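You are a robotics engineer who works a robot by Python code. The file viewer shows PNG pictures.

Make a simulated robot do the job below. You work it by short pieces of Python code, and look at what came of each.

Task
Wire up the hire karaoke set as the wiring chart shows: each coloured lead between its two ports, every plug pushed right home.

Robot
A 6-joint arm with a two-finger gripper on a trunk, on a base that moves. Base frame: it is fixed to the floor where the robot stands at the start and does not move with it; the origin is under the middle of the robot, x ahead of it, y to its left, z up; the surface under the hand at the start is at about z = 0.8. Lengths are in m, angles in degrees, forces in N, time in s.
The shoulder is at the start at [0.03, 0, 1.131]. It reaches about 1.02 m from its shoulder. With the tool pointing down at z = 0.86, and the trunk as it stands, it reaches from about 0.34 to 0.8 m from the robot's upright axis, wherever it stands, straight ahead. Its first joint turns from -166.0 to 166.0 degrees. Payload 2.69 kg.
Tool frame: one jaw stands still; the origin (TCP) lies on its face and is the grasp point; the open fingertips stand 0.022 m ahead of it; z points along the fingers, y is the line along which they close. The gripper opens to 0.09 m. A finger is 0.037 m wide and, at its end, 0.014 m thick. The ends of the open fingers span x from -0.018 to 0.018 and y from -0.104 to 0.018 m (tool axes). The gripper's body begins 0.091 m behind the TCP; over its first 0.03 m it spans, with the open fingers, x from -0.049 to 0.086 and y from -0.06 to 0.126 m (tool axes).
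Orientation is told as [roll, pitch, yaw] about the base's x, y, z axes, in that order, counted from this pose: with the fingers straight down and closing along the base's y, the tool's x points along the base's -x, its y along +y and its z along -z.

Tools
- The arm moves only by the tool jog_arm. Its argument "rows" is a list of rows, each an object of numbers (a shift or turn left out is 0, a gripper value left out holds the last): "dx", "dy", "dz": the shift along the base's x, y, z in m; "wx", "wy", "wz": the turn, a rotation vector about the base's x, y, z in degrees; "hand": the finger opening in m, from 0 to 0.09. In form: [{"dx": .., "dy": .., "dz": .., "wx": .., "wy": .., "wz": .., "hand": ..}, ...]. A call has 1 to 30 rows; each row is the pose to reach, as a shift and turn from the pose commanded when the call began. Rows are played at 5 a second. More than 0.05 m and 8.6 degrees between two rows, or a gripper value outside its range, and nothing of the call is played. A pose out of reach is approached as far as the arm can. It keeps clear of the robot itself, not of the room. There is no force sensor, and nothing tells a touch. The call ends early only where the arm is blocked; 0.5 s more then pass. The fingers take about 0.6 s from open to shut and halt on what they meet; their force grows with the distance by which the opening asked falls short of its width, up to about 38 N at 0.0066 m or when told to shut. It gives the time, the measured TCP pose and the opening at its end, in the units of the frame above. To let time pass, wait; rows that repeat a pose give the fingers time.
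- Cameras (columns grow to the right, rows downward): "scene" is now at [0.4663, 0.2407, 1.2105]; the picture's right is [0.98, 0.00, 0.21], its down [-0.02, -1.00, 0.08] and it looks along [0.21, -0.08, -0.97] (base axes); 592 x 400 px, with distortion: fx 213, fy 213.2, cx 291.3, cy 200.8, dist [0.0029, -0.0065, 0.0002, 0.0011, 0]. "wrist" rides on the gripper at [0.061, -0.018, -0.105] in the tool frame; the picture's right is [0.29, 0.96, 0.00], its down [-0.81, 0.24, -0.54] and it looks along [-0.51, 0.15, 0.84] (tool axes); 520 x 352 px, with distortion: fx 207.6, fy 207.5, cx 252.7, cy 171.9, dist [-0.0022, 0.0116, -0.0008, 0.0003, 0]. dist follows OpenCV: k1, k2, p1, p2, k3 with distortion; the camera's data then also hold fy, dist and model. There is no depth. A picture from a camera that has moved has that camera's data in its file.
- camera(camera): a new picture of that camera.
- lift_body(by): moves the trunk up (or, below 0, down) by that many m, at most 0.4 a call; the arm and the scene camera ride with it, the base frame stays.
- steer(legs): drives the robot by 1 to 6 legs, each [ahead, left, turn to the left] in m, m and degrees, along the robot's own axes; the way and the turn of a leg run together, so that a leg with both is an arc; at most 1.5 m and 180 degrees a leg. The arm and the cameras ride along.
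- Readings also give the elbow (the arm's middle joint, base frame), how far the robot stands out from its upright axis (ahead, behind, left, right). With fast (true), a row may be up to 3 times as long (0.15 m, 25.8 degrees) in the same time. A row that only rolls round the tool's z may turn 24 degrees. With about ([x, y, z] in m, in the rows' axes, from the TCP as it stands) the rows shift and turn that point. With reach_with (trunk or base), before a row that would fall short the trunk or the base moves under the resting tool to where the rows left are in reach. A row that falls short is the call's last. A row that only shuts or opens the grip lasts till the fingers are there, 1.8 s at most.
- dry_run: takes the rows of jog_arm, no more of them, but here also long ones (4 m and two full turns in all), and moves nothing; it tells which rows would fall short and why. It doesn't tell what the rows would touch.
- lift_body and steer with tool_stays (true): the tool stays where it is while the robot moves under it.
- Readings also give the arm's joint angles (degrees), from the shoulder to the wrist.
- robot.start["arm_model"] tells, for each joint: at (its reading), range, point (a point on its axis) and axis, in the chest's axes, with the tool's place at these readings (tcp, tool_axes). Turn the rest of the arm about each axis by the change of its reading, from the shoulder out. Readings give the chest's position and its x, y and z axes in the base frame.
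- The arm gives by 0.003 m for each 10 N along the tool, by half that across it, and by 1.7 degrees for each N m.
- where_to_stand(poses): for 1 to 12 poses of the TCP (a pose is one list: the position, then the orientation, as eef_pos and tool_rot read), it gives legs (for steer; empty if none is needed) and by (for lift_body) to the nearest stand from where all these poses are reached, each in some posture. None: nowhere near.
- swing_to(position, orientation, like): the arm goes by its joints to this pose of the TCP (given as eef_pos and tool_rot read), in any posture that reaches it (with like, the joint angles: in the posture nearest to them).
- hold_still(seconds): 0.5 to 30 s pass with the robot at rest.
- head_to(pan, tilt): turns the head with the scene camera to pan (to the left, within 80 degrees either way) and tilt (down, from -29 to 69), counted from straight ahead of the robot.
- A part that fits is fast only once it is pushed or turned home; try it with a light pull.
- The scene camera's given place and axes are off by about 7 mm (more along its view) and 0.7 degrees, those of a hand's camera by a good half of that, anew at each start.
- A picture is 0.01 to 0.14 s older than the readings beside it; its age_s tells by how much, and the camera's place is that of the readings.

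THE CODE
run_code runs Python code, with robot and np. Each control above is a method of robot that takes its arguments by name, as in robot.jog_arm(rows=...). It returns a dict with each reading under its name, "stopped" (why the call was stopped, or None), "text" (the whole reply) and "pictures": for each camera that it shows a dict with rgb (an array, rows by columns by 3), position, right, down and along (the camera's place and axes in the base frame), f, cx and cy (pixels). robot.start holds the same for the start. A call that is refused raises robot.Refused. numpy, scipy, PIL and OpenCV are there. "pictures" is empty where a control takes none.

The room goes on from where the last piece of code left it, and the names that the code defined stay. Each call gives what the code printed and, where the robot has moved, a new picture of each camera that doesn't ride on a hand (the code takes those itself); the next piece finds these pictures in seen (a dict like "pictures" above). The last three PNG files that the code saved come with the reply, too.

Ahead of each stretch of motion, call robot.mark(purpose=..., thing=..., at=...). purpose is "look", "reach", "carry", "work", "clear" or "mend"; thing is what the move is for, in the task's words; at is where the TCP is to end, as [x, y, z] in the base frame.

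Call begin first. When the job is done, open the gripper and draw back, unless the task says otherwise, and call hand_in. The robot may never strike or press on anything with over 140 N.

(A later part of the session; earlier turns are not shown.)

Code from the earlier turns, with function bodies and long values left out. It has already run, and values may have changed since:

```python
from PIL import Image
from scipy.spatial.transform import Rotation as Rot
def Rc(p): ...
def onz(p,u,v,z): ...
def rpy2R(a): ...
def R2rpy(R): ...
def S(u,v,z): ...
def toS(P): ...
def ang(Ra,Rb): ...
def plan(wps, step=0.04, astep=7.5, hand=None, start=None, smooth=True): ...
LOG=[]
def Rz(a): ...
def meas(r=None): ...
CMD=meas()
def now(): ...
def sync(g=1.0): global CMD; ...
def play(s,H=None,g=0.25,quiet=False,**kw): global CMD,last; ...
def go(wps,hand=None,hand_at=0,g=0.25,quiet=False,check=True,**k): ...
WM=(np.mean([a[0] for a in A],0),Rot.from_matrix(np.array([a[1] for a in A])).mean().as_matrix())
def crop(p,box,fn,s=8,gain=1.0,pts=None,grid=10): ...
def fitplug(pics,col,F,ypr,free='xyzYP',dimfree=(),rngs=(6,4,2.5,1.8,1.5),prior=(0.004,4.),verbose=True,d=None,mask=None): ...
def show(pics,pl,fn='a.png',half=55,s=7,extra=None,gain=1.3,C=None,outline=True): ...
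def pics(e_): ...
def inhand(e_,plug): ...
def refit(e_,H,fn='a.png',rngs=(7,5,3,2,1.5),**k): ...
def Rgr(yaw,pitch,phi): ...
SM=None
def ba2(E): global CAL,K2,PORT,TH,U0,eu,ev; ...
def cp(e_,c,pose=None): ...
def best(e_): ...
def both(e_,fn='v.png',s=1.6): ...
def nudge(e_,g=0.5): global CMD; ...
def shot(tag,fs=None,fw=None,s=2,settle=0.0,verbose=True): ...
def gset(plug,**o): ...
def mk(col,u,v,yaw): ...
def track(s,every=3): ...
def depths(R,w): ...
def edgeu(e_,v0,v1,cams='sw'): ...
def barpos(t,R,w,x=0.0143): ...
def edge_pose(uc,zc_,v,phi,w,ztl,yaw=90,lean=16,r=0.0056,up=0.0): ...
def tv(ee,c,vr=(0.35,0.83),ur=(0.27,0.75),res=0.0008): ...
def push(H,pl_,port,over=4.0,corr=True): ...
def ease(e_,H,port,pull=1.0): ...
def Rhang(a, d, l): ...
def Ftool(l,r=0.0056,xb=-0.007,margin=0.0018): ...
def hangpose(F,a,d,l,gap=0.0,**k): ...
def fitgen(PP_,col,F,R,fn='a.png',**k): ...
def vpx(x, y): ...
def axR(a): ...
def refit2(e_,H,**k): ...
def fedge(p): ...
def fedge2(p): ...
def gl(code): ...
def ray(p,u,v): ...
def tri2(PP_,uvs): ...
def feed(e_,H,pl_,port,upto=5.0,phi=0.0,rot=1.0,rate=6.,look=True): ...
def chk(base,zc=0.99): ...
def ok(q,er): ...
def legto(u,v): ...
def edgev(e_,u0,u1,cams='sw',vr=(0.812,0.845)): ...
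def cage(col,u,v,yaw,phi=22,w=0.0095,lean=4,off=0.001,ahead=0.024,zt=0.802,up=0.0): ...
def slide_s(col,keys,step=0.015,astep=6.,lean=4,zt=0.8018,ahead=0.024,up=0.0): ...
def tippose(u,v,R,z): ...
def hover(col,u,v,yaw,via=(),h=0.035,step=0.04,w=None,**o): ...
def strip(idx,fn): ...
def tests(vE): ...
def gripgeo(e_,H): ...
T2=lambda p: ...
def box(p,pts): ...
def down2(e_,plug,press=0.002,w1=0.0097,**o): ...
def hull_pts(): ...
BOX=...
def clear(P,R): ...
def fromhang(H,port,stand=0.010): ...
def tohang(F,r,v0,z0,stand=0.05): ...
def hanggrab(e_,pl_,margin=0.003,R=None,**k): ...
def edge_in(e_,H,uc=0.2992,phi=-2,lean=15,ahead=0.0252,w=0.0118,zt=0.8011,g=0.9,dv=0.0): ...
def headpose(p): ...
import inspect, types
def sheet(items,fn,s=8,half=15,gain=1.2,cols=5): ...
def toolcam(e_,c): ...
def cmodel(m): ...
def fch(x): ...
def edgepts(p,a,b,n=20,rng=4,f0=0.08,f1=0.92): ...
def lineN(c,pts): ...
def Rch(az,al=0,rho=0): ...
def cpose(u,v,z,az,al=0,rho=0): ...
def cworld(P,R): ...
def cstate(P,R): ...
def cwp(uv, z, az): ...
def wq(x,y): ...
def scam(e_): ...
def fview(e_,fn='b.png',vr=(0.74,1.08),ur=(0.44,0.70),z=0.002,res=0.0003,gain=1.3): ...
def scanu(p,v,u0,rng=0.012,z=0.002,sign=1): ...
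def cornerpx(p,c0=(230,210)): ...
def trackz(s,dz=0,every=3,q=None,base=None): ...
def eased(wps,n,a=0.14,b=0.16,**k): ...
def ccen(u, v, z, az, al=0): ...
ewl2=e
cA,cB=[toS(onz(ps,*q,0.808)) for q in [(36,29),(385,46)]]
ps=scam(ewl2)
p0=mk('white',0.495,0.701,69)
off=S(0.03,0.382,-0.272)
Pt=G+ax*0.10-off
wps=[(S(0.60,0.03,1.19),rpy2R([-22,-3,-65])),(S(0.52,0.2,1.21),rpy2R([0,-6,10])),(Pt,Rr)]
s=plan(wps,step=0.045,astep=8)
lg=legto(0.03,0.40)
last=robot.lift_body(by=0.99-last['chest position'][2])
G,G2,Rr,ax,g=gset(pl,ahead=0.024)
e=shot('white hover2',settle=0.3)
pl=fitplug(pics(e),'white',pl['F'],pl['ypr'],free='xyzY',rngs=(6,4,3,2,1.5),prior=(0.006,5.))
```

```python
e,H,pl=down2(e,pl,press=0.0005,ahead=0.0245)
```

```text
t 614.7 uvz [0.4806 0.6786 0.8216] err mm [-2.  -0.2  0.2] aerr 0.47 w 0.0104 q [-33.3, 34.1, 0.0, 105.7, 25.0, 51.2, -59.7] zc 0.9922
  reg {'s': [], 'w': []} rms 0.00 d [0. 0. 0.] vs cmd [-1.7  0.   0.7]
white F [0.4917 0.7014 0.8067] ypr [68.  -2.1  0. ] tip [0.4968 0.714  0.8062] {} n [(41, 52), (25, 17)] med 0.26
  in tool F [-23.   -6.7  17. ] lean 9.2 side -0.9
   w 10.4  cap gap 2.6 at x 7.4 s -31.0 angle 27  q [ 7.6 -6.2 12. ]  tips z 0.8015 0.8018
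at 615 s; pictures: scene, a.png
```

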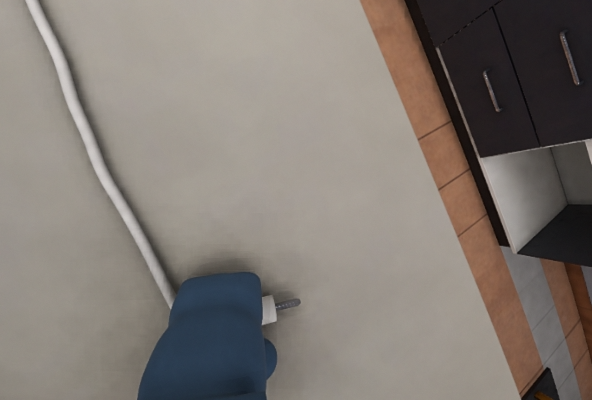

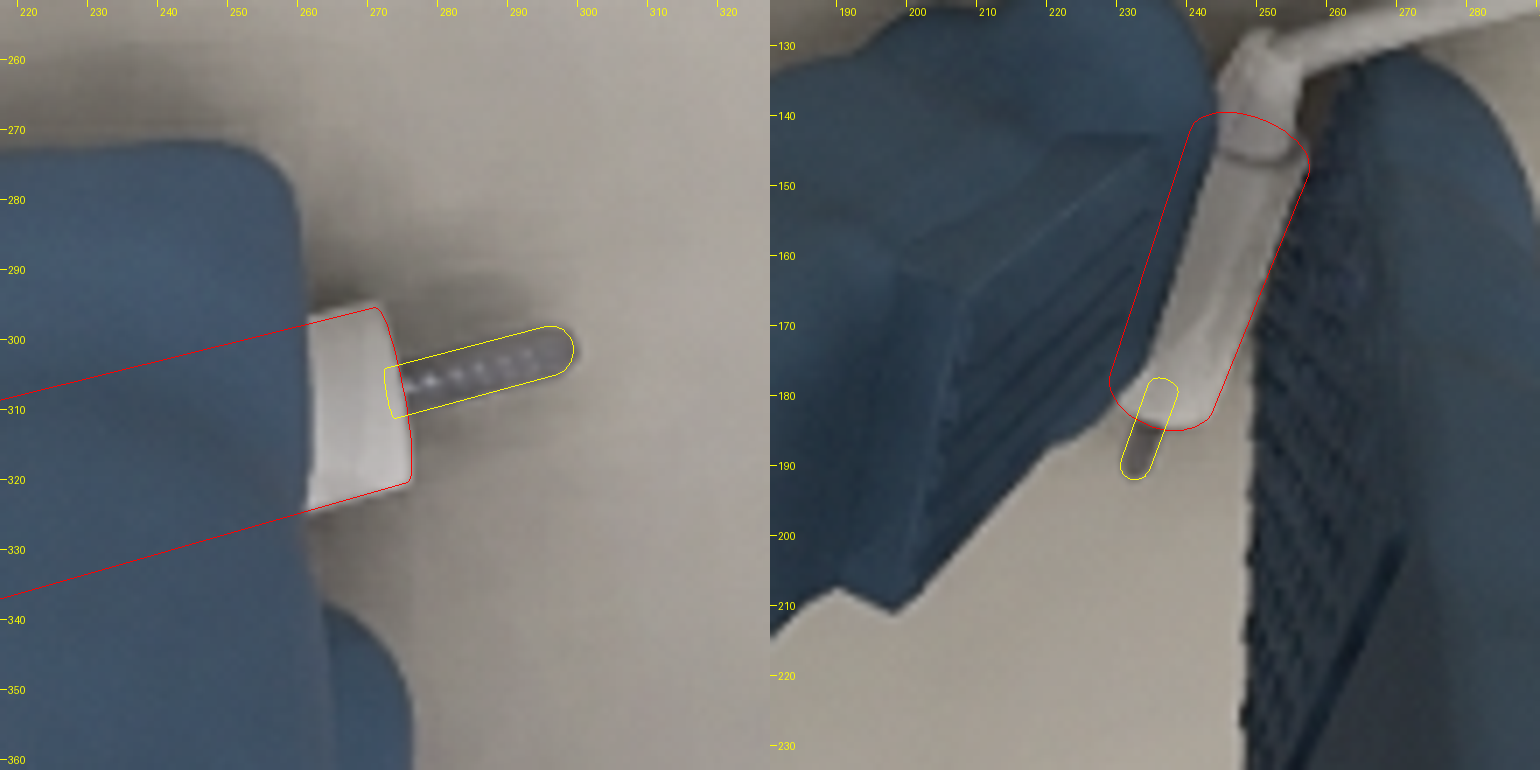

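```python
last=robot.jog_arm(rows=[{'hand':0.0058},{'hand':0.0058}])
e=shot('white pinched',settle=0.2); H,pl=refit(e,H,rngs=(3,2,1.5),prior=(0.003,2.)); gripgeo(e,H)
keys=[(0.4917,0.7014,68,20,0.0085,-0.0005),(0.53,0.768,42,20,0.0085,-0.0005),(0.575,0.8113,4,20,0.0085,-0.0005)]
s,Ws=slide_s('white',keys,lean=7,zt=0.8018,ahead=0.0245); print(len(s),toS(now()[0]),toS(best(e)[0])); track(s,3); print(clear(*s[-1]))
```

```text
reg {'s': [], 'w': []} rms 0.00 d [0. 0. 0.] vs cmd [-1.  -0.3  1. ]
white F [0.4916 0.7013 0.8072] ypr [66.7 -1.9  0. ] tip [0.497  0.7138 0.8068] {} n [(41, 52), (22, 16)] med 0.33
  in tool F [-23.1  -5.8  16.9] lean 8.2 side -1.8
   w 5.5  cap gap 0.8 at x 7.4 s -31.0 angle 40  q [ 7.6 -4.8 12.4]  tips z 0.8019 0.8052
14 [0.4826 0.6788 0.8214] [0.4816 0.6785 0.8223]
0 [0.485 0.684 0.822] [-33.  35.   0. 104.  25.  52. -58.] 0.0
3 [0.5   0.721 0.822] [-36.  36.   0. 102.  29.  48. -45.] 0.0
6 [0.516 0.757 0.822] [-38.  37.   0. 100.  32.  43. -30.] 0.0
9 [0.532 0.783 0.822] [-41.  37.   0. 100.  32.  36. -12.] 0.0
12 [0.549 0.807 0.822] [-43.  38.   0.  98.  28.  31.   8.] 0.0
13 [0.551 0.809 0.822] [-43.  39.   0.  97.  27.  30.  11.] 0.0
('pad', np.float64(0.148), 'minz 0.877')
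at 616 s; pictures: scene, a.png
```

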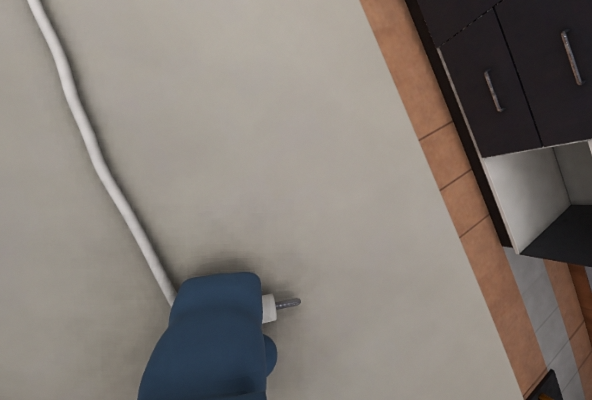

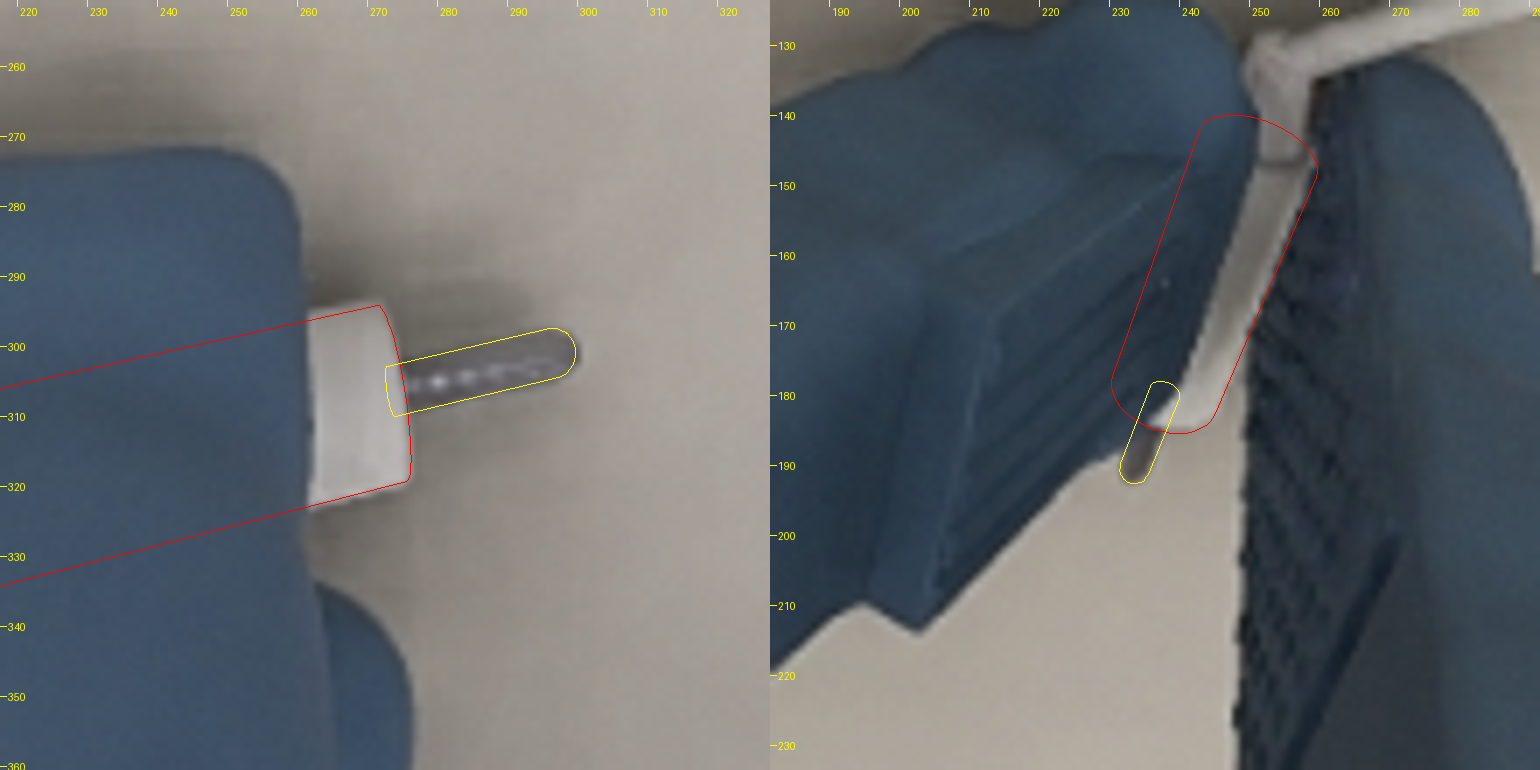

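```python
ewp=e
for i,col in ((128,'red'),(129,'red'),(130,'red'),(131,'red'),(132,'red'),(101,'orange'),(103,'orange')):
    q=LOG[i]; print(q['tag'],'tcp',toS(best(q)[0]).round(4),'cmd',toS(q['cmd'][0]).round(4)); H0=dict(H,col=col)
    if i in(131,132): H0=dict(F=np.array([-0.0235,-0.0056,0.0155]),R=Rot.from_euler('y',195,degrees=True).as_matrix(),col=col)
    Hq,pq=refit(q,H0,fn=None,rngs=(7,5,3,2,1.5),prior=(0.003,3.),verbose=False); print('   z',pq['F'][2].round(4),toS(pq['F']).round(4)); gripgeo(q,Hq)
```

```text
red caged tcp [ 0.7926 -0.2798  0.8222] cmd [ 0.795  -0.2799  0.8211]
  in tool F [-23.6  -5.9  17.8] lean 7.8 side -0.5
   z 0.8064 [ 0.7868 -0.2549  0.8064]
   w 10.7  cap gap 4.1 at x 6.4 s -31.0 angle 30  q [ 7.1 -5.6 13.6]  tips z 0.8017 0.8017
red pinched tcp [ 0.7928 -0.2793  0.8222] cmd [ 0.795  -0.2799  0.8211]
  in tool F [-23.   -6.2  16.8] lean 7.6 side -2.4
   z 0.8072 [ 0.7877 -0.255   0.8072]
   w 7.3  cap gap 2.0 at x 7.4 s -31.0 angle 35  q [ 7.7 -4.8 12.7]  tips z 0.8017 0.8039
red tow tcp [0.3142 0.1605 0.8226] cmd [0.3156 0.1601 0.8222]
  in tool F [-22.9  -6.1  16.7] lean 7.6 side -2.4
   z 0.8076 [0.3132 0.1853 0.8076]
   w 7.3  cap gap 2.0 at x 7.4 s -31.0 angle 35  q [ 7.8 -4.8 12.7]  tips z 0.8022 0.8043
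red edge open tcp [0.294  0.1477 0.8161] cmd [0.2938 0.1485 0.8176]
  in tool F [-23.3  -5.5  16.4] lean 15.8 side 0.8
   z 0.806 [0.2984 0.1745 0.806 ]
   w 11.7  cap gap 2.7 at x 6.4 s -31.0 angle 11  q [ 6.6 -5.9  8. ]  tips z 0.7921 0.8000
red edge closed tcp [0.294  0.1468 0.8156] cmd [0.2938 0.1485 0.8176]
  in tool F [-23.2  -5.6  16.2] lean 16.0 side -1.6
   z 0.8058 [0.2984 0.1736 0.8058]
   w 10.0  cap gap 2.2 at x 6.4 s -31.0 angle 12  q [ 6.6 -4.7  7.7]  tips z 0.7915 0.8000
orange pinched tcp [ 0.6821 -0.2395  0.8224] cmd [ 0.6823 -0.2399  0.8201]
  in tool F [-23.6  -6.6  16.4] lean 7.5 side -2.8
   z 0.8074 [ 0.6815 -0.2141  0.8074]
   w 7.2  cap gap 1.6 at x 6.4 s -30.9 angle 35  q [ 7.  -5.1 12.4]  tips z 0.8022 0.8039
orange tow2 tcp [0.315  0.091  0.8217] cmd [0.316  0.0891 0.8222]
  in tool F [-23.6  -6.6  16.5] lean 7.8 side -3.0
   z 0.8067 [0.3143 0.1165 0.8067]
   w 7.2  cap gap 1.7 at x 6.4 s -30.9 angle 35  q [ 6.9 -4.9 12.4]  tips z 0.8015 0.8031
at 616 s; pictures: none, as the robot has not moved
```

```python
ims=[crop(q[c],b,None,6,1.5) for c,b in (('w',(200,110,290,210)),('s',(235,265,325,365))) for q in (LOG[129],LOG[101],ewp)]
I=Image.new('RGB',(545*3,1205)); [I.paste(m,(545*(i%3),605*(i//3))) for i,m in enumerate(ims)]; I.save('a.png'); print(last['text'])
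```

```text
clock: 615.7
eef_pos: [0.3995, 0.7299, 0.8226]
tool_rot: [20.1, -6.5, 72.2]
width: 0.0055
joint angles: [-33.2, 34.4, 0.0, 105.2, 24.9, 51.7, -59.4]
elbow: [0.2333, 0.5353, 1.3091]
joints allow a turn about the tool's z of: [230.0, -110.0]
trunk travel left (down, up): [-0.06, 0.48]
robot x, y, heading: [-0.0167, 0.4013, -1.7]
stands out: [0.537, 0.27, 0.405, 0.27]
chest position: [-0.0152, 0.4021, 0.9922]
chest axes: [[0.9996, -0.0296, -0.0023], [0.0296, 0.9996, -0.0014], [0.0023, 0.0013, 1.0]]
head pan, tilt: [-10.0, 20.0]
at 616 s; pictures: a.png
```

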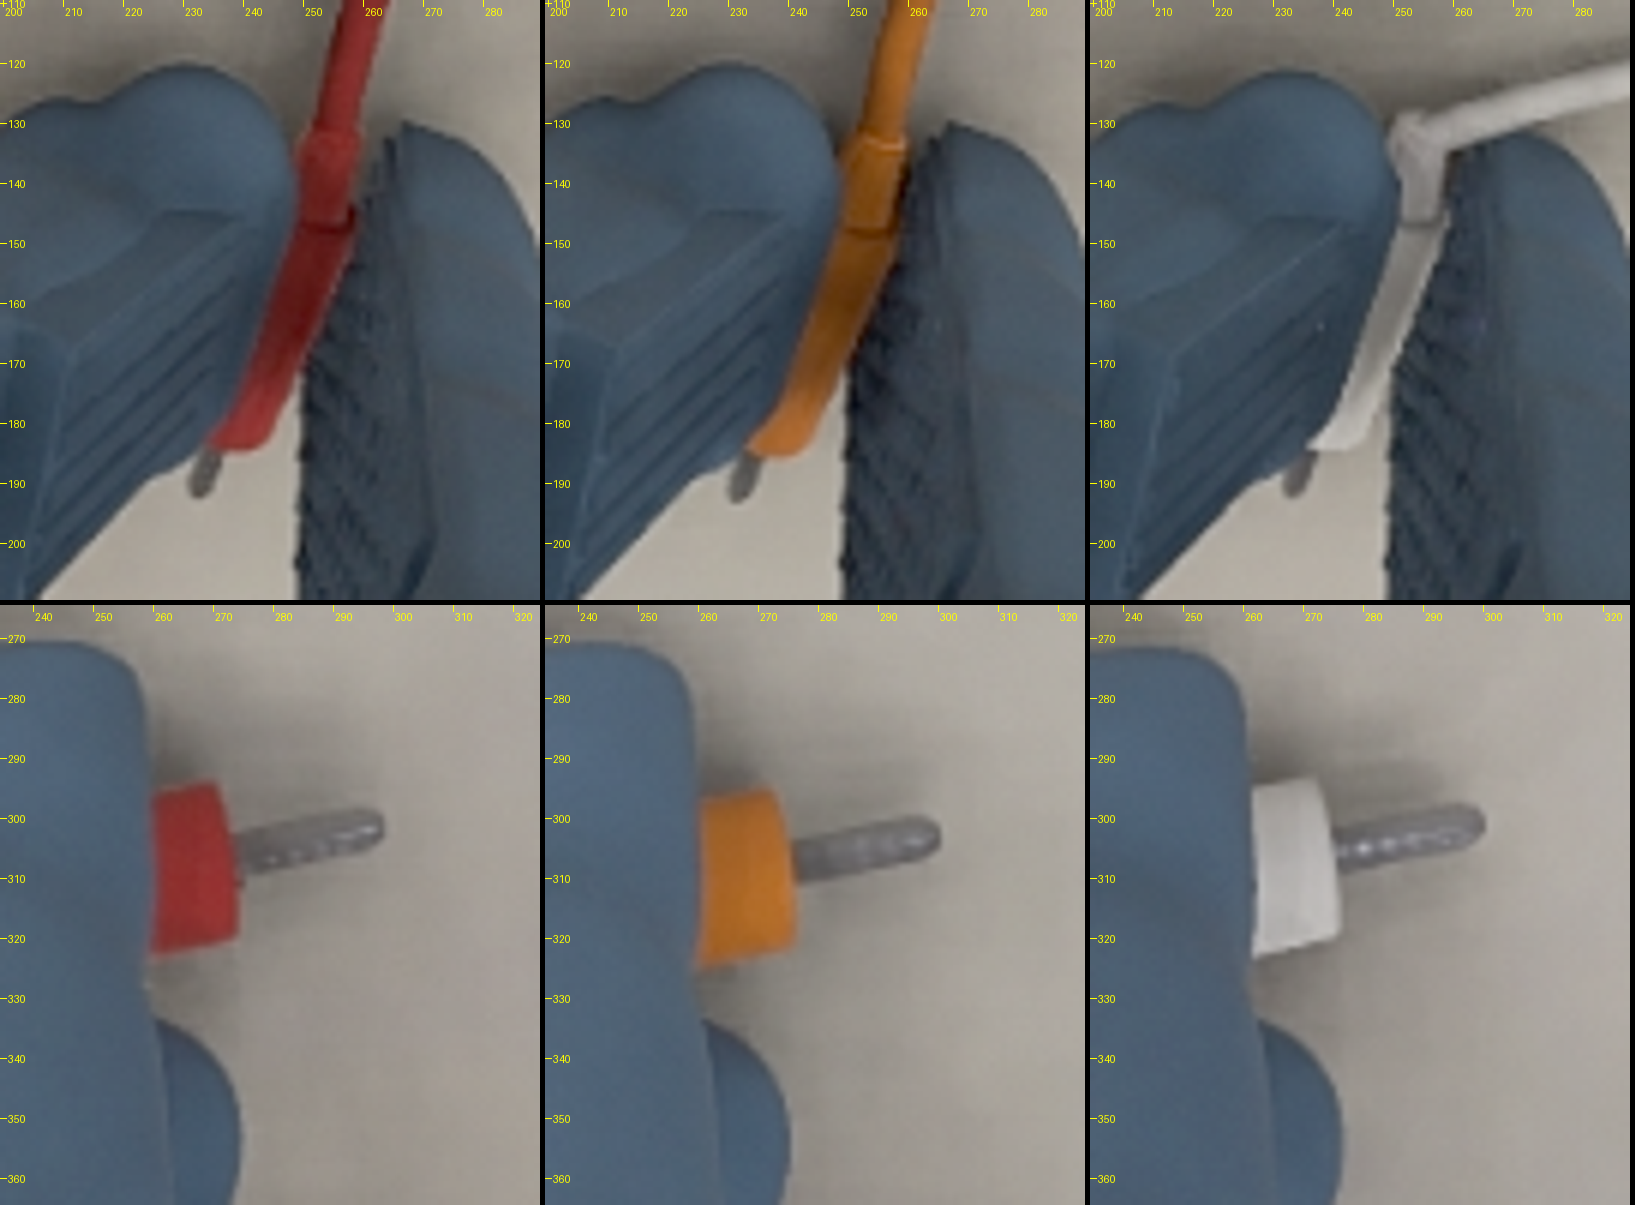

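```python
for i in (128,129,130,134,140,145,149):
    q=LOG[i]; print(q['tag'],np.round(fedge2(q['s']),2),fedge(q['s']),q['head'])
for q in LOG[-5:]:
    t,R=q['pose']; Rw=Rc(q['w'])@WM[1].T
    print(q['tag'],np.round(fedge2(q['s']),2),fedge(q['s']),q['head'],'rot vs SM',np.degrees(Rot.from_matrix(SM[1].T@Rw.T@Rc(q['s'])).as_rotvec()).round(2),'pos',((Rw.T@(q['s']['position']-q['w']['position'])+WM[0]-SM[0])*1e3).round(1))
for i in (128,129,130,134,140,145,149):
    q=LOG[i]; Rw=Rc(q['w'])@WM[1].T
    print(q['tag'],'rot vs SM',np.degrees(Rot.from_matrix(SM[1].T@Rw.T@Rc(q['s'])).as_rotvec()).round(2),'pos',((Rw.T@(q['s']['position']-q['w']['position'])+WM[0]-SM[0])*1e3).round(1))
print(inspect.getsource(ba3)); print(SM,K2.round(4))
```

```text
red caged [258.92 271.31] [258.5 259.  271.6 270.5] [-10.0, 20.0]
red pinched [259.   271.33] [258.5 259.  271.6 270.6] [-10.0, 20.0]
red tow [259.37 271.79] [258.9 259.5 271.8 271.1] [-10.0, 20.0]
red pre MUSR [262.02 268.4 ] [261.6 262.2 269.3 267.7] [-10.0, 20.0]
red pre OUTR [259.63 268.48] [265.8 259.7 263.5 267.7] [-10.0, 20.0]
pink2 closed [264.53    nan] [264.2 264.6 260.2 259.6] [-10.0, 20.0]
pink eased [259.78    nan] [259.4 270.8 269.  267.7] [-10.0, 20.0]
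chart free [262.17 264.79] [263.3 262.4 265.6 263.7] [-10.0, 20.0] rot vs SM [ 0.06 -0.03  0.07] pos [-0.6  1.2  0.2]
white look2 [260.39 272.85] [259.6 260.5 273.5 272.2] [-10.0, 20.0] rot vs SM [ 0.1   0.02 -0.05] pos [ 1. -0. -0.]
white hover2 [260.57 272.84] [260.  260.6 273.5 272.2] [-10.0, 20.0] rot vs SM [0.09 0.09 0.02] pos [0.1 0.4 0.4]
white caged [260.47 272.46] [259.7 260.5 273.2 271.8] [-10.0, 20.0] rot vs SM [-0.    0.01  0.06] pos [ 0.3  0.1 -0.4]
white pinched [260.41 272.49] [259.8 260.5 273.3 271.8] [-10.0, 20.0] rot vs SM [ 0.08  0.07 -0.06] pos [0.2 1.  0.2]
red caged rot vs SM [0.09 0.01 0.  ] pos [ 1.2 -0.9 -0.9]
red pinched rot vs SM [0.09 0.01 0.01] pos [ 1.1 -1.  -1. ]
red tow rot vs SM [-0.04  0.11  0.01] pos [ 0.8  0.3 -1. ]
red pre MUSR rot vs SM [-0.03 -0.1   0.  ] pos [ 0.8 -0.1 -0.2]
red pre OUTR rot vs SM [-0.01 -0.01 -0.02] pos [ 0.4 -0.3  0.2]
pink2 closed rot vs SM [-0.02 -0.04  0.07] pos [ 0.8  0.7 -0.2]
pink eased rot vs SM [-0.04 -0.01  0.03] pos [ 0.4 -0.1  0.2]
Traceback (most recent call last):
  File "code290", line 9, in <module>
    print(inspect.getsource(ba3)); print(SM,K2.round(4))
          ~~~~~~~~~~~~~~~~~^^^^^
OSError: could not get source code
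at 616 s; pictures: none, as the robot has not moved
```

```python
def fout(p):
    r=edgepts(p,(262,380),(265,398),8,5); l=edgepts(p,(137,395),(150,350),10,5); t_=edgepts(p,(205,274),(240,272),12,4); r2=edgepts(p,(260,285),(262,325),10,4)
    return np.round([np.median(r[:,0]-np.interp(r[:,1],[380,398],[262,265])),np.median(l[:,0]-np.interp(l[:,1],[350,395],[150,137])),np.median(r2[:,0]-np.interp(r2[:,1],[285,325],[260,262])),np.median(t_[:,1]-np.interp(t_[:,0],[205,240],[274,272]))],2)
for q in [LOG[i] for i in (68,75,96,97,102,103,126,127,128,130)]+LOG[-4:]: print(q['tag'],fout(q['s']),R2rpy(q['pose'][1]).round(0))
HPs=[(q['head'],(lambda Rw:(Rw.T@(q['s']['position']-q['w']['position'])+WM[0]))(Rc(q['w'])@WM[1].T)) for q in LOG]
import collections
D=collections.defaultdict(list)
for h,p in HPs: D[tuple(np.round(h))].append(p)
for k,v in D.items(): print(k,len(v),np.mean(v,0).round(4))
print(SM[0],SM[1].round(3))
```

```text
white hover [ 0.71 -1.69  0.18 -2.09] [10. -4. 85.]
pink hover [-2.89 -5.09 -2.22 -2.05] [ 25. -14. 138.]
orange hover [-1.82 -4.83 -1.7  -0.44] [ 23. -20.  95.]
orange caged [-1.39 -4.83 -1.66 -0.55] [ 23. -21.  95.]
orange tow1 [-2.3  -5.13 -1.67 -2.81] [ 22.  -7. 144.]
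orange tow2 [-0.03 -2.82 -0.62 -1.08] [22. -6. 98.]
red look [-0.7  -3.67 -0.86 -1.43] [ 19.  -7. 105.]
red hover [-0.97 -3.89 -0.93 -1.55] [ 20.  -7. 109.]
red caged [-0.57 -3.8  -0.9  -1.48] [ 20.  -7. 109.]
red tow [-0.04 -2.89 -0.65 -1.1 ] [20. -7. 99.]
white look2 [ 1.96 -0.31  0.72 -0.09] [20. -7. 74.]
white hover2 [ 2.1  -0.05  0.84 -0.08] [20. -6. 72.]
white caged [ 2.01 -0.16  0.82 -0.31] [20. -7. 72.]
white pinched [ 2.11 -0.09  0.82 -0.27] [20. -6. 72.]
(np.float64(0.0), np.float64(40.0)) 7 [ 0.0003  0.0458 -0.0714]
(np.float64(-10.0), np.float64(20.0)) 154 [-0.0173  0.0797 -0.0638]
(np.float64(50.0), np.float64(0.0)) 1 [ 0.0743  0.1142 -0.1005]
(np.float64(20.0), np.float64(-10.0)) 13 [ 0.0321  0.1315 -0.0757]
(np.float64(0.0), np.float64(-10.0)) 3 [-0.001  0.132 -0.071]
[-0.0175  0.0797 -0.0637] [[-0.985  0.059 -0.163]
 [ 0.    -0.939 -0.343]
 [-0.173 -0.337  0.925]]
at 616 s; pictures: none, as the robot has not moved
```

```python
nudge(e,1.0)
u_,v_=toS(pl['F'])[:2]
P,R=cage('white',u_,v_,67.5,22,0.0085,4,0.0,0.0245,0.8006); print(toS(P),toS(now()[0]))
t0,R0=now()
play([(t0,R0),(P,R),(P,R),(P,R),(P,R)],[0.0092,0.0092,0.0092,0.0058,0.0058],g=0)
e=shot('white pinched2',settle=0.3); H,pl=refit(e,inhand(e,pl),rngs=(3,2,1.5),prior=(0.003,2.)); gripgeo(e,H)
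```

```text
[0.4816 0.679  0.8201] [0.4816 0.6785 0.8223]
t 617.7 uvz [0.4818 0.68   0.8222] err mm [0.2 1.  2.1] aerr 75.94 w 0.0072 q [-33.5, 36.1, 0.0, 102.3, 22.8, 55.7, -57.0] zc 0.9922
  reg {'s': [], 'w': []} rms 0.00 d [0. 0. 0.] vs cmd [-43.5   8.8  17. ]
few edges 0
Traceback (most recent call last):
  File "code292", line 6, in <module>
    e=shot('white pinched2',settle=0.3); H,pl=refit(e,inhand(e,pl),rngs=(3,2,1.5),prior=(0.003,2.)); gripgeo(e,H)
                                              ~~~~~^^^^^^^^^^^^^^^^^^^^^^^^^^^^^^^^^^^^^^^^^^^^^^^^
  File "code32", line 9, in refit
    pl=fitplug(PP_,H['col'],t+R@H['F'],ypr,free='xyzYPR' if box else 'xyzYP',rngs=rngs,**k)
  File "code30", line 70, in fitplug
    Fx,yx,dx=unpack(x); r=s.fun[:len(M)]
                          ^
UnboundLocalError: cannot access local variable 's' where it is not associated with a value
at 618 s; pictures: scene
```

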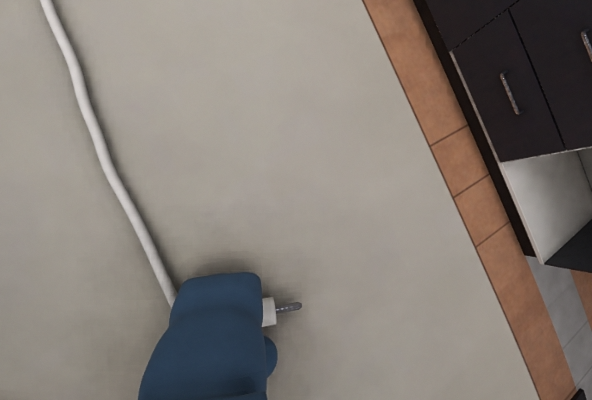

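```python
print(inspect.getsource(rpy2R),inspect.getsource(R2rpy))
R0=np.diag([-1.,1.,-1.]); LOG.pop()
print(ang(meas()[1],CMD[1]))
e=shot('white pinched2'); H,pl=refit(e,inhand(e,pl),rngs=(3,2,1.5),prior=(0.003,2.)); gripgeo(e,H)
import dis
used=set()
def gnames(c):
    for n_ in c.co_names: used.add(n_)
    for k_ in c.co_consts:
        if hasattr(k_,'co_names'): gnames(k_)
for k_,f_ in list(globals().items()):
    if isinstance(f_,types.FunctionType) and f_.__globals__ is globals(): gnames(f_.__code__)
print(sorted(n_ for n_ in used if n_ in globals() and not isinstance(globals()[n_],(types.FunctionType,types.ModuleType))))
```

```text
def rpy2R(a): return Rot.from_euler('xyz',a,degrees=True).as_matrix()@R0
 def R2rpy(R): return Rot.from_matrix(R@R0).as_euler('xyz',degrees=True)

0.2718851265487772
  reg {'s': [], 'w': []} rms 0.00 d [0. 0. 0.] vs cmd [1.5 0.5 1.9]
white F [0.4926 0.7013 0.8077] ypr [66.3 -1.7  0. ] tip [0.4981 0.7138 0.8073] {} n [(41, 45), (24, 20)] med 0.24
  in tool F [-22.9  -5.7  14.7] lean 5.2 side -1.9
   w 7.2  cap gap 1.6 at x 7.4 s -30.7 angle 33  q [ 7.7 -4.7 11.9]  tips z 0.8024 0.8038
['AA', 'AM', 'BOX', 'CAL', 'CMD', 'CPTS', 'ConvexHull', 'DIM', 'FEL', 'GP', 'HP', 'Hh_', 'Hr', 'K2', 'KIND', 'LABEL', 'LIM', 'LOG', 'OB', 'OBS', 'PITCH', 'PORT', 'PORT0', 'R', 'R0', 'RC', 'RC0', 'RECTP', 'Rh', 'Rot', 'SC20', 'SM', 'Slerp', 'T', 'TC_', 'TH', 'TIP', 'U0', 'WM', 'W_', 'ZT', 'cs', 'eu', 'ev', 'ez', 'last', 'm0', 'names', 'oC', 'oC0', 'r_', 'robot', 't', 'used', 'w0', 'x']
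at 618 s; pictures: a.png
```

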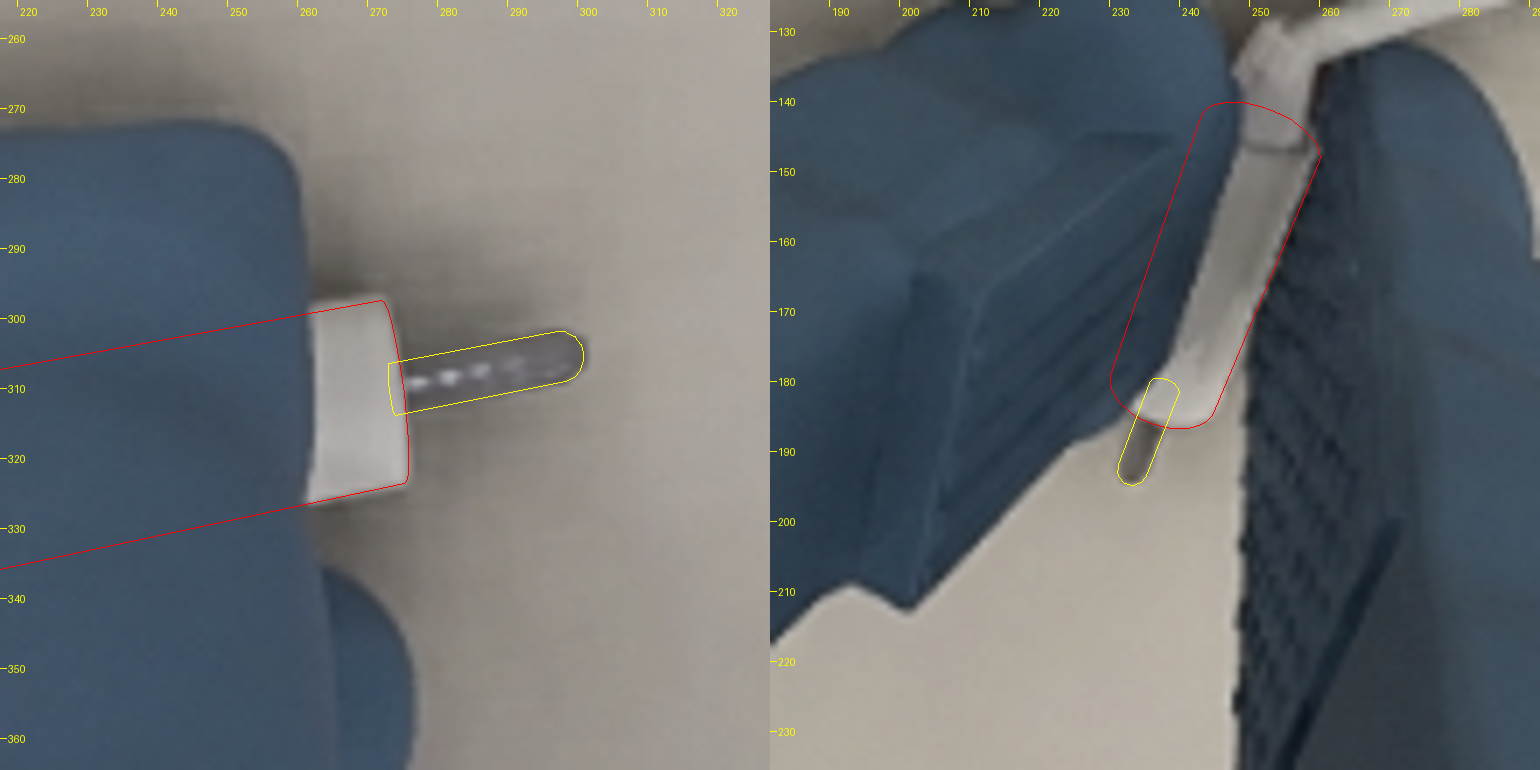

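```python
nudge(e,0.5)
robot.mark(purpose='carry',thing='white lead, plug to the table edge for a firm grip',at=S(0.55,0.81,0.822).tolist())
keys=[(0.4926,0.7013,67.5,22,0.0085,-0.0003),(0.53,0.768,42,22,0.0085,-0.0003),(0.575,0.8108,4,22,0.0085,-0.0003)]
s,Ws=slide_s('white',keys,lean=4,zt=0.8015,ahead=0.0238); print(toS(now()[0]),toS(s[0][0]))
play(s,g=0)
e=shot('white tow',settle=0.3); both(e,'v.png'); H,pl=refit(e,H,rngs=(4,3,2,1.5),prior=(0.003,2.)); gripgeo(e,H); edgev(e,0.40,0.70)
```

```text
[0.4823 0.6792 0.821 ] [0.4856 0.6845 0.821 ]
t 620.9 uvz [0.5535 0.8085 0.821 ] err mm [ 2.2 -0.6  0. ] aerr 0.30 w 0.007 q [-42.1, 39.5, 0.0, 95.6, 31.1, 33.9, 5.9] zc 0.9931
  reg {'s': [], 'w': []} rms 0.00 d [0. 0. 0.] vs cmd [2.  0.1 0.2]
white F [0.5771 0.8104 0.8071] ypr [ 3.6 -0.6  0. ] tip [0.5907 0.8112 0.807 ] {} n [(27, 55), (15, 20)] med 0.23
  in tool F [-22.9  -5.8  14.4] lean 4.3 side -0.9
   w 7.0  cap gap 1.1 at x 7.4 s -30.9 angle 36  q [ 7.9 -5.3 12.1]  tips z 0.8017 0.8032
left edge s 18 v 0.8368 sd 0.0022 u 0.470..0.695
left edge w 25 v 0.8290 sd 0.0041 u 0.475..0.695
at 621 s; pictures: scene, v.png, a.png
```

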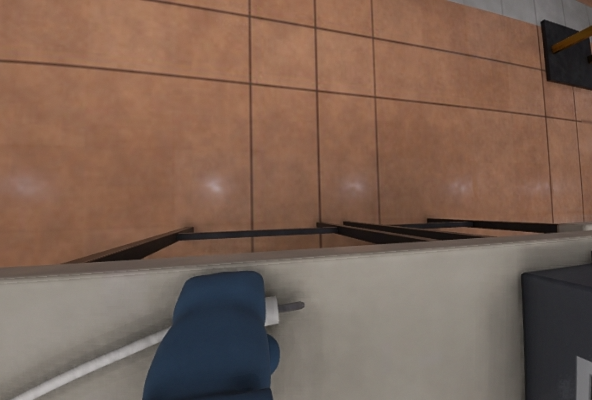

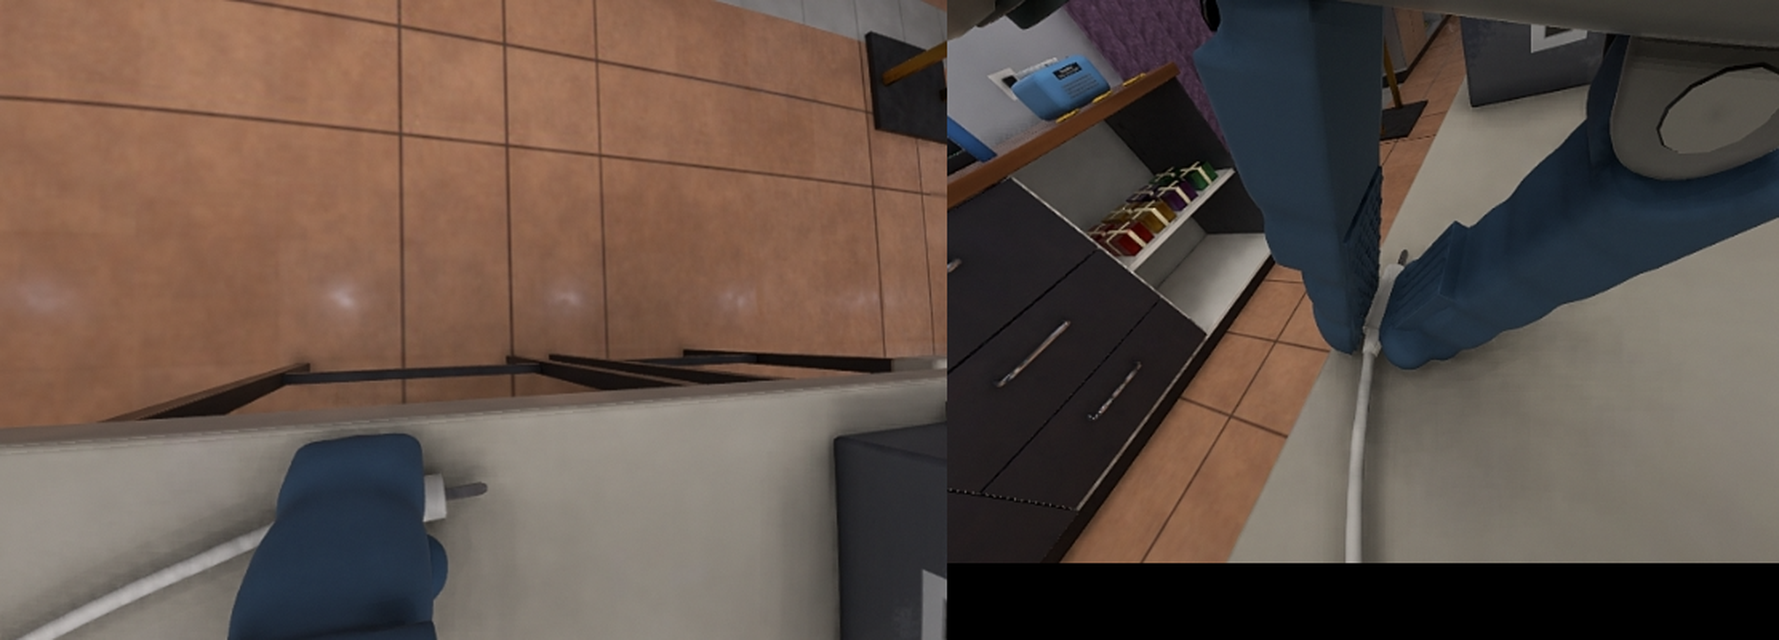

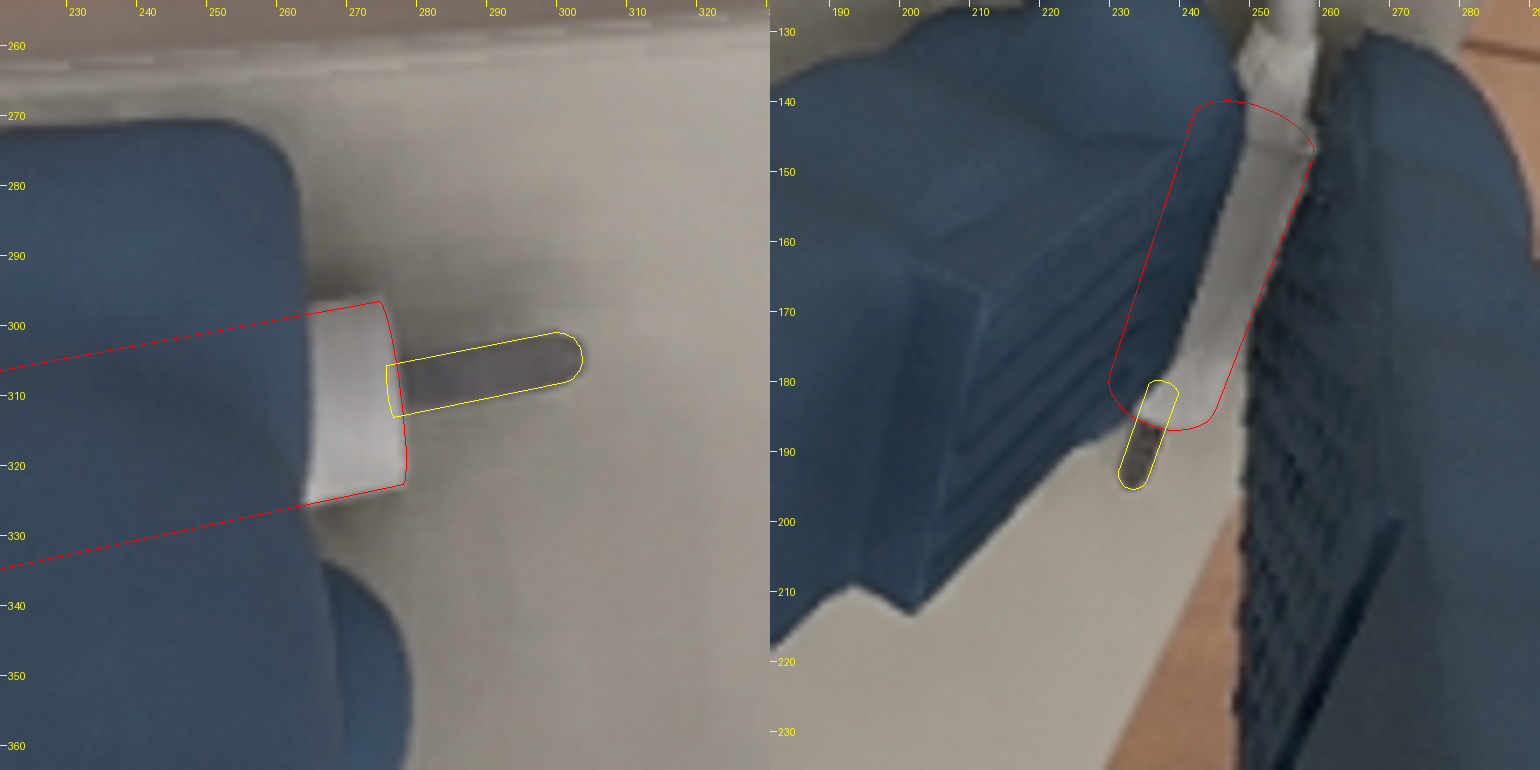

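```python
edgev(e,0.475,0.53,'w'); edgev(e,0.59,0.66,'w'); edgev(ewp,0.45,0.6,'s'); 
for i in (130,103): 
    v0_=toS(LOG[i]['pose'][0])[1]; o=edgeu(LOG[i],v0_-0.08,v0_-0.02,'w'); o=edgeu(LOG[i],v0_+0.04,v0_+0.11,'w')
def edge_inL(e_,H,vc,phi=1,lean=15,ahead=0.0252,w=0.0118,zt=0.8011,g=0.7,du=-0.012,l0=4,ph0=22):
    nudge(e_,g); t,R=now(); F=t+R@H['F']; u0,v0=toS(F)[:2]; uF=u0+du; s=[]
    for f,ph,l in ((0.3,ph0,l0),(0.7,ph0-1,l0+0.5),(1,17.5,l0+2),(1,12,7)):
        Rn=Rgr(2.5,l,ph); Fn=S(u0+du*f,v0*(1-f)+vc*f,F[2]-0.0002*f); s.append((Fn-Rn@H['F'],Rn))
    Ws=[None]*4
    for ph,l,up in ((7,10,0.003),((7+phi)/2,13,0.0017),(phi,lean,0.0005),(phi,lean,0.0003)):
        s.append(edge_pose(uF-ahead,zt+0.0056,vc-(ahead*0 ),ph,w,zt,yaw=2,lean=l,up=up)); Ws.append(w)
    return s,Ws
```

```text
left edge w 12 v 0.8290 sd 0.0002 u 0.475..0.530
left edge w 4 v 0.8292 sd 0.0002 u 0.645..0.660
left edge s 30 v 0.8276 sd 0.0002 u 0.450..0.595
edge w 5 u 0.2970 sd 0.0001 v 0.085..0.105
edge w 3 u 0.2966 sd 0.0056 v 0.200..0.230
edge w 5 u 0.2972 sd 0.0001 v 0.016..0.036
edge w 5 u 0.2968 sd 0.0008 v 0.156..0.191
at 621 s; pictures: none, as the robot has not moved
```

```python
def edge_inL(e_,H,vc,phi=1,lean=15,ahead=0.0252,w=0.0118,zt=0.8011,g=0.7,du=-0.012,l0=4,ph0=22):
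    nudge(e_,g); t,R=now(); F=t+R@H['F']; u0,v0=toS(F)[:2]; uF=u0+du; s=[]
    for f,ph in ((0.3,ph0),(0.7,ph0-1),(1,17.5),(1,12)):
        Rn=Rgr(1.8,l0,ph); Fn=S(u0+du*f,v0*(1-f)+vc*f,F[2]-0.0002*f); s.append((Fn-Rn@H['F'],Rn))
    Ws=[None]*4
    for ph,l,up in ((7,8,0.003),((7+phi)/2,12,0.0017),(phi,lean,0.0005),(phi,lean,0.0003)):
        s.append(edge_pose(uF-ahead,zt+0.0056,vc,ph,w,zt,yaw=2,lean=l,up=up)); Ws.append(w)
    return s,Ws
s,Ws=edge_inL(e,H,0.8266,zt=0.8013); print([toS(p).round(4).tolist() for p,_ in s]); track(s,2)
play(s,Ws,g=0)
e=shot('white edge open',settle=0.3); both(e,'v.png')
H0=dict(F=np.array([-0.0233,-0.0056,0.0164]),R=Rot.from_euler('y',195,degrees=True).as_matrix(),col='white'); H,pl=refit(e,H0,rngs=(7,5,3,2,1.5),prior=(0.003,3.)); gripgeo(e,H); edgev(e,0.475,0.53,'w')
```

```text
[[0.549, 0.815, 0.821], [0.5442, 0.8218, 0.8209], [0.5406, 0.8275, 0.8208], [0.5405, 0.8288, 0.8206], [0.5392, 0.8305, 0.8211], [0.5392, 0.8313, 0.8196], [0.5391, 0.832, 0.818], [0.5391, 0.832, 0.8178]]
0 [0.549 0.815 0.821] [-43.  40.   0.  96.  31.  33.   9.] 0.0
2 [0.541 0.828 0.821] [-46.  40.   0.  94.  21.  34.  20.] 0.0
4 [0.539 0.83  0.821] [-50.  41.   0.  90.   0.  38.  40.] 0.0
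6 [0.539 0.832 0.818] [-54.  41.   0.  91. -16.  37.  56.] 0.0
7 [0.539 0.832 0.818] [-54.  41.   0.  91. -16.  37.  56.] 0.0
t 622.7 uvz [0.5363 0.8326 0.8159] err mm [-2.8  0.6 -1.9] aerr 0.41 w 0.0115 q [-54.3, 40.9, 0.0, 91.8, -16.8, 36.8, 56.8] zc 0.9923
  reg {'s': ['LINK'], 'w': ['LINK']} rms 0.25 d [ 1.3 -0.4 -0.2] vs cmd [-0.8  0.4 -1.8]
white F [0.566  0.827  0.8059] ypr [6.5 1.7 0. ] tip [0.5795 0.8286 0.8063] {} n [(28, 53), (38, 14)] med 0.30
  in tool F [-23.9  -6.4  16.8] lean 13.4 side 4.7
   w 11.5  cap gap 0.1 at x 5.4 s -31.0 angle 21  q [ 6.2 -8.9  9.7]  tips z 0.7919 0.8000
left edge w 8 v 0.8181 sd 0.0046 u 0.475..0.510
at 623 s; pictures: scene, v.png, a.png
```

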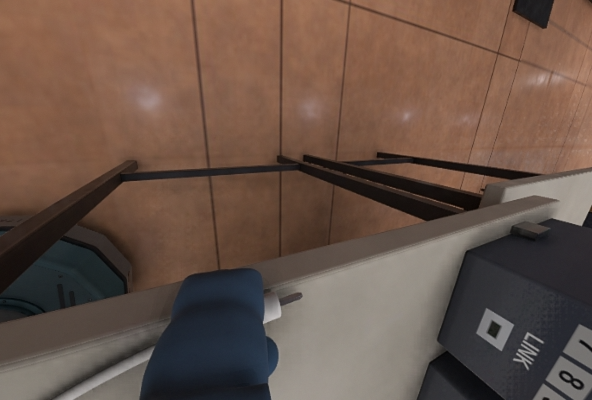

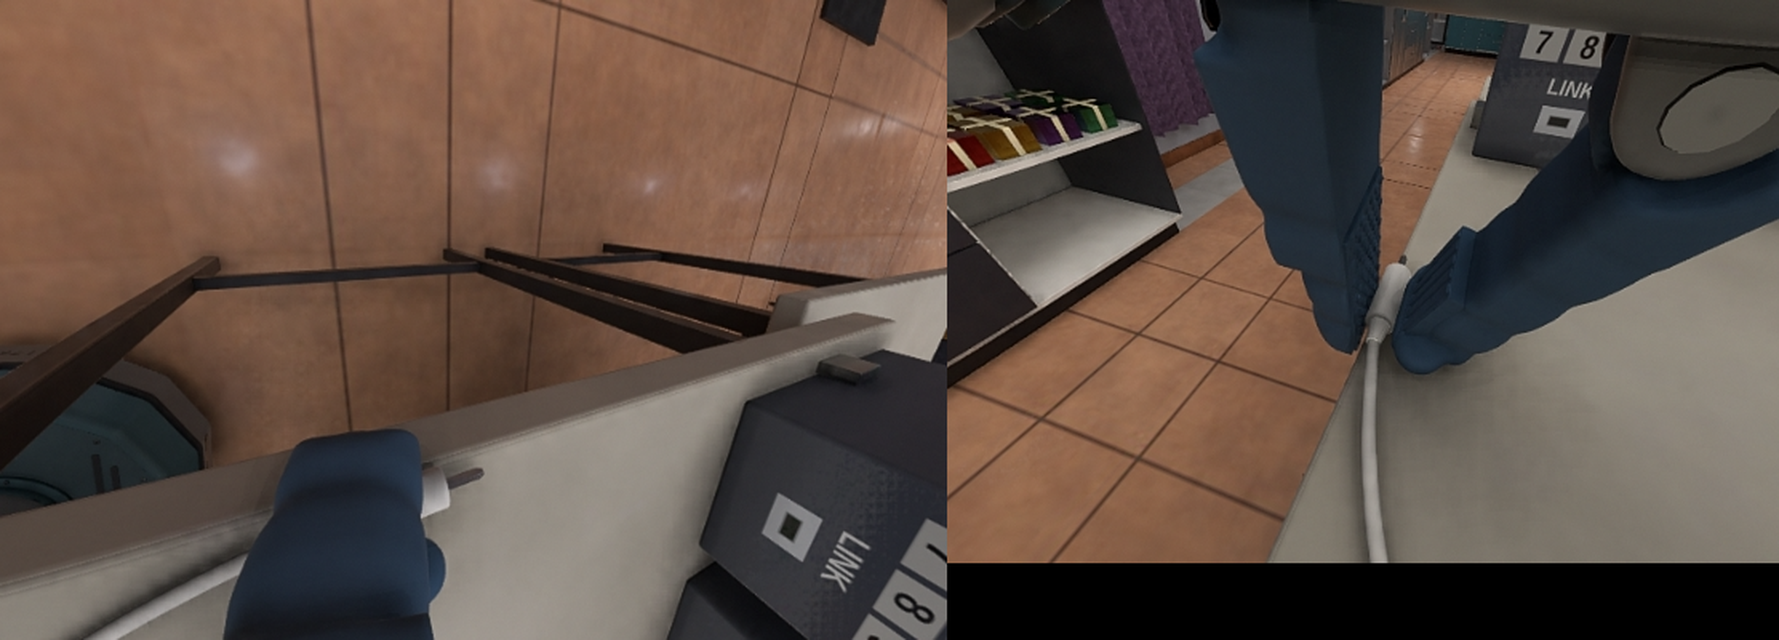

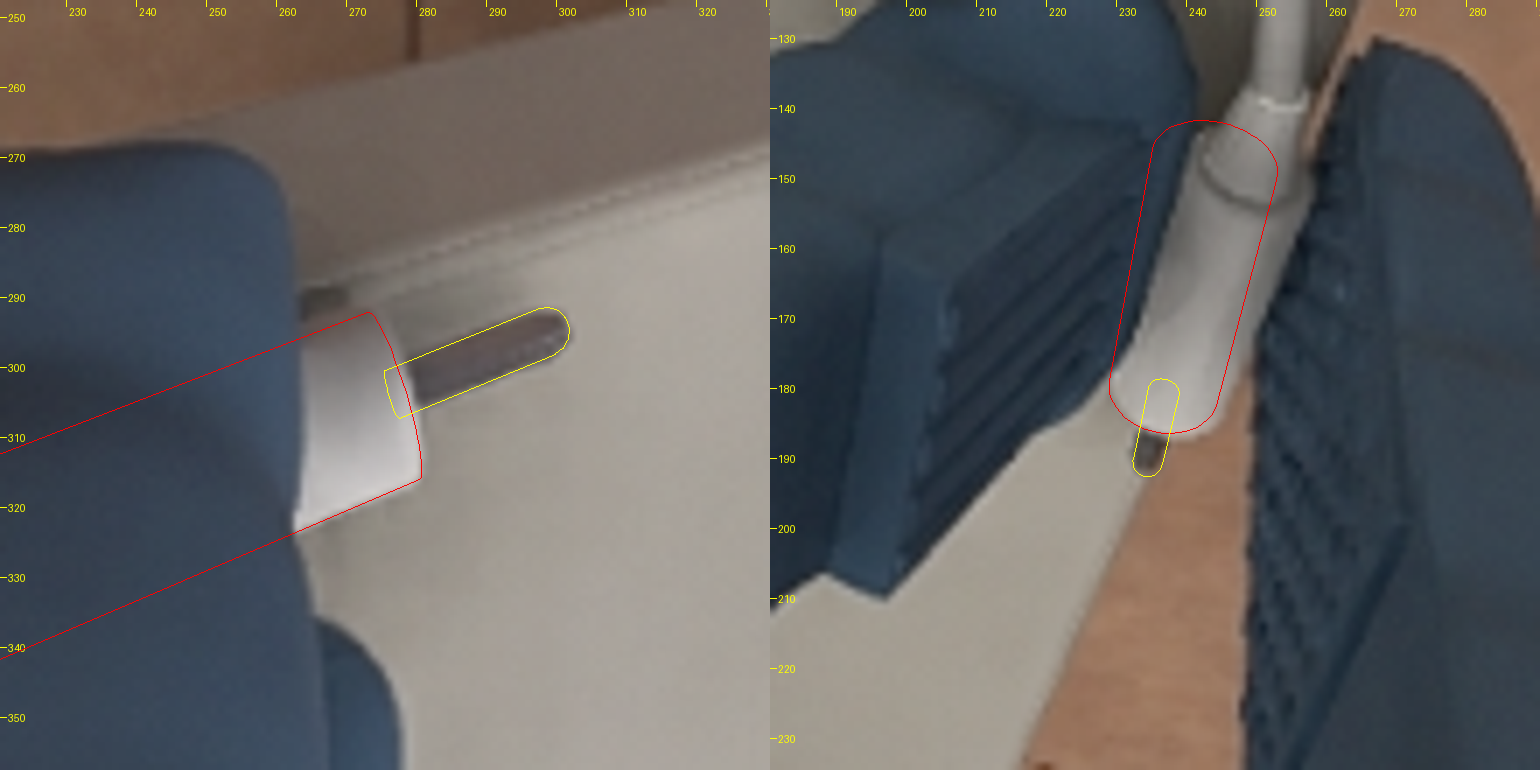

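```python
last=robot.jog_arm(rows=[{'hand':0.0}])
e=shot('white edge closed',settle=0.3)
H0=dict(F=np.array([-0.0241,-0.0056,0.0162]),R=Rot.from_euler('y',195.5,degrees=True).as_matrix()@Rz(1),col='white'); H,pl=refit(e,H0,rngs=(3,2,1.5),prior=(0.003,1.5)); gripgeo(e,H)
ims=[crop(q['w'],(200,110,290,210),None,6,1.5) for q in (LOG[132],e)]
I=Image.new('RGB',(1090,600)); [I.paste(m,(545*i,0)) for i,m in enumerate(ims)]; I.save('b.png')
```

```text
reg {'s': ['LINK'], 'w': ['LINK']} rms 0.24 d [ 1.1  0.1 -0.6] vs cmd [-0.7  0.  -2.6]
white F [0.5656 0.8275 0.8063] ypr [ 0.6 -1.3  0. ] tip [0.5792 0.8276 0.806 ] {} n [(28, 48), (28, 12)] med 0.20
  in tool F [-23.8  -5.6  15.5] lean 16.3 side -1.3
   w 9.1  cap gap 1.0 at x 5.4 s -30.9 angle 11  q [ 5.9 -4.9  6.8]  tips z 0.7912 0.7999
at 624 s; pictures: scene, a.png, b.png
```

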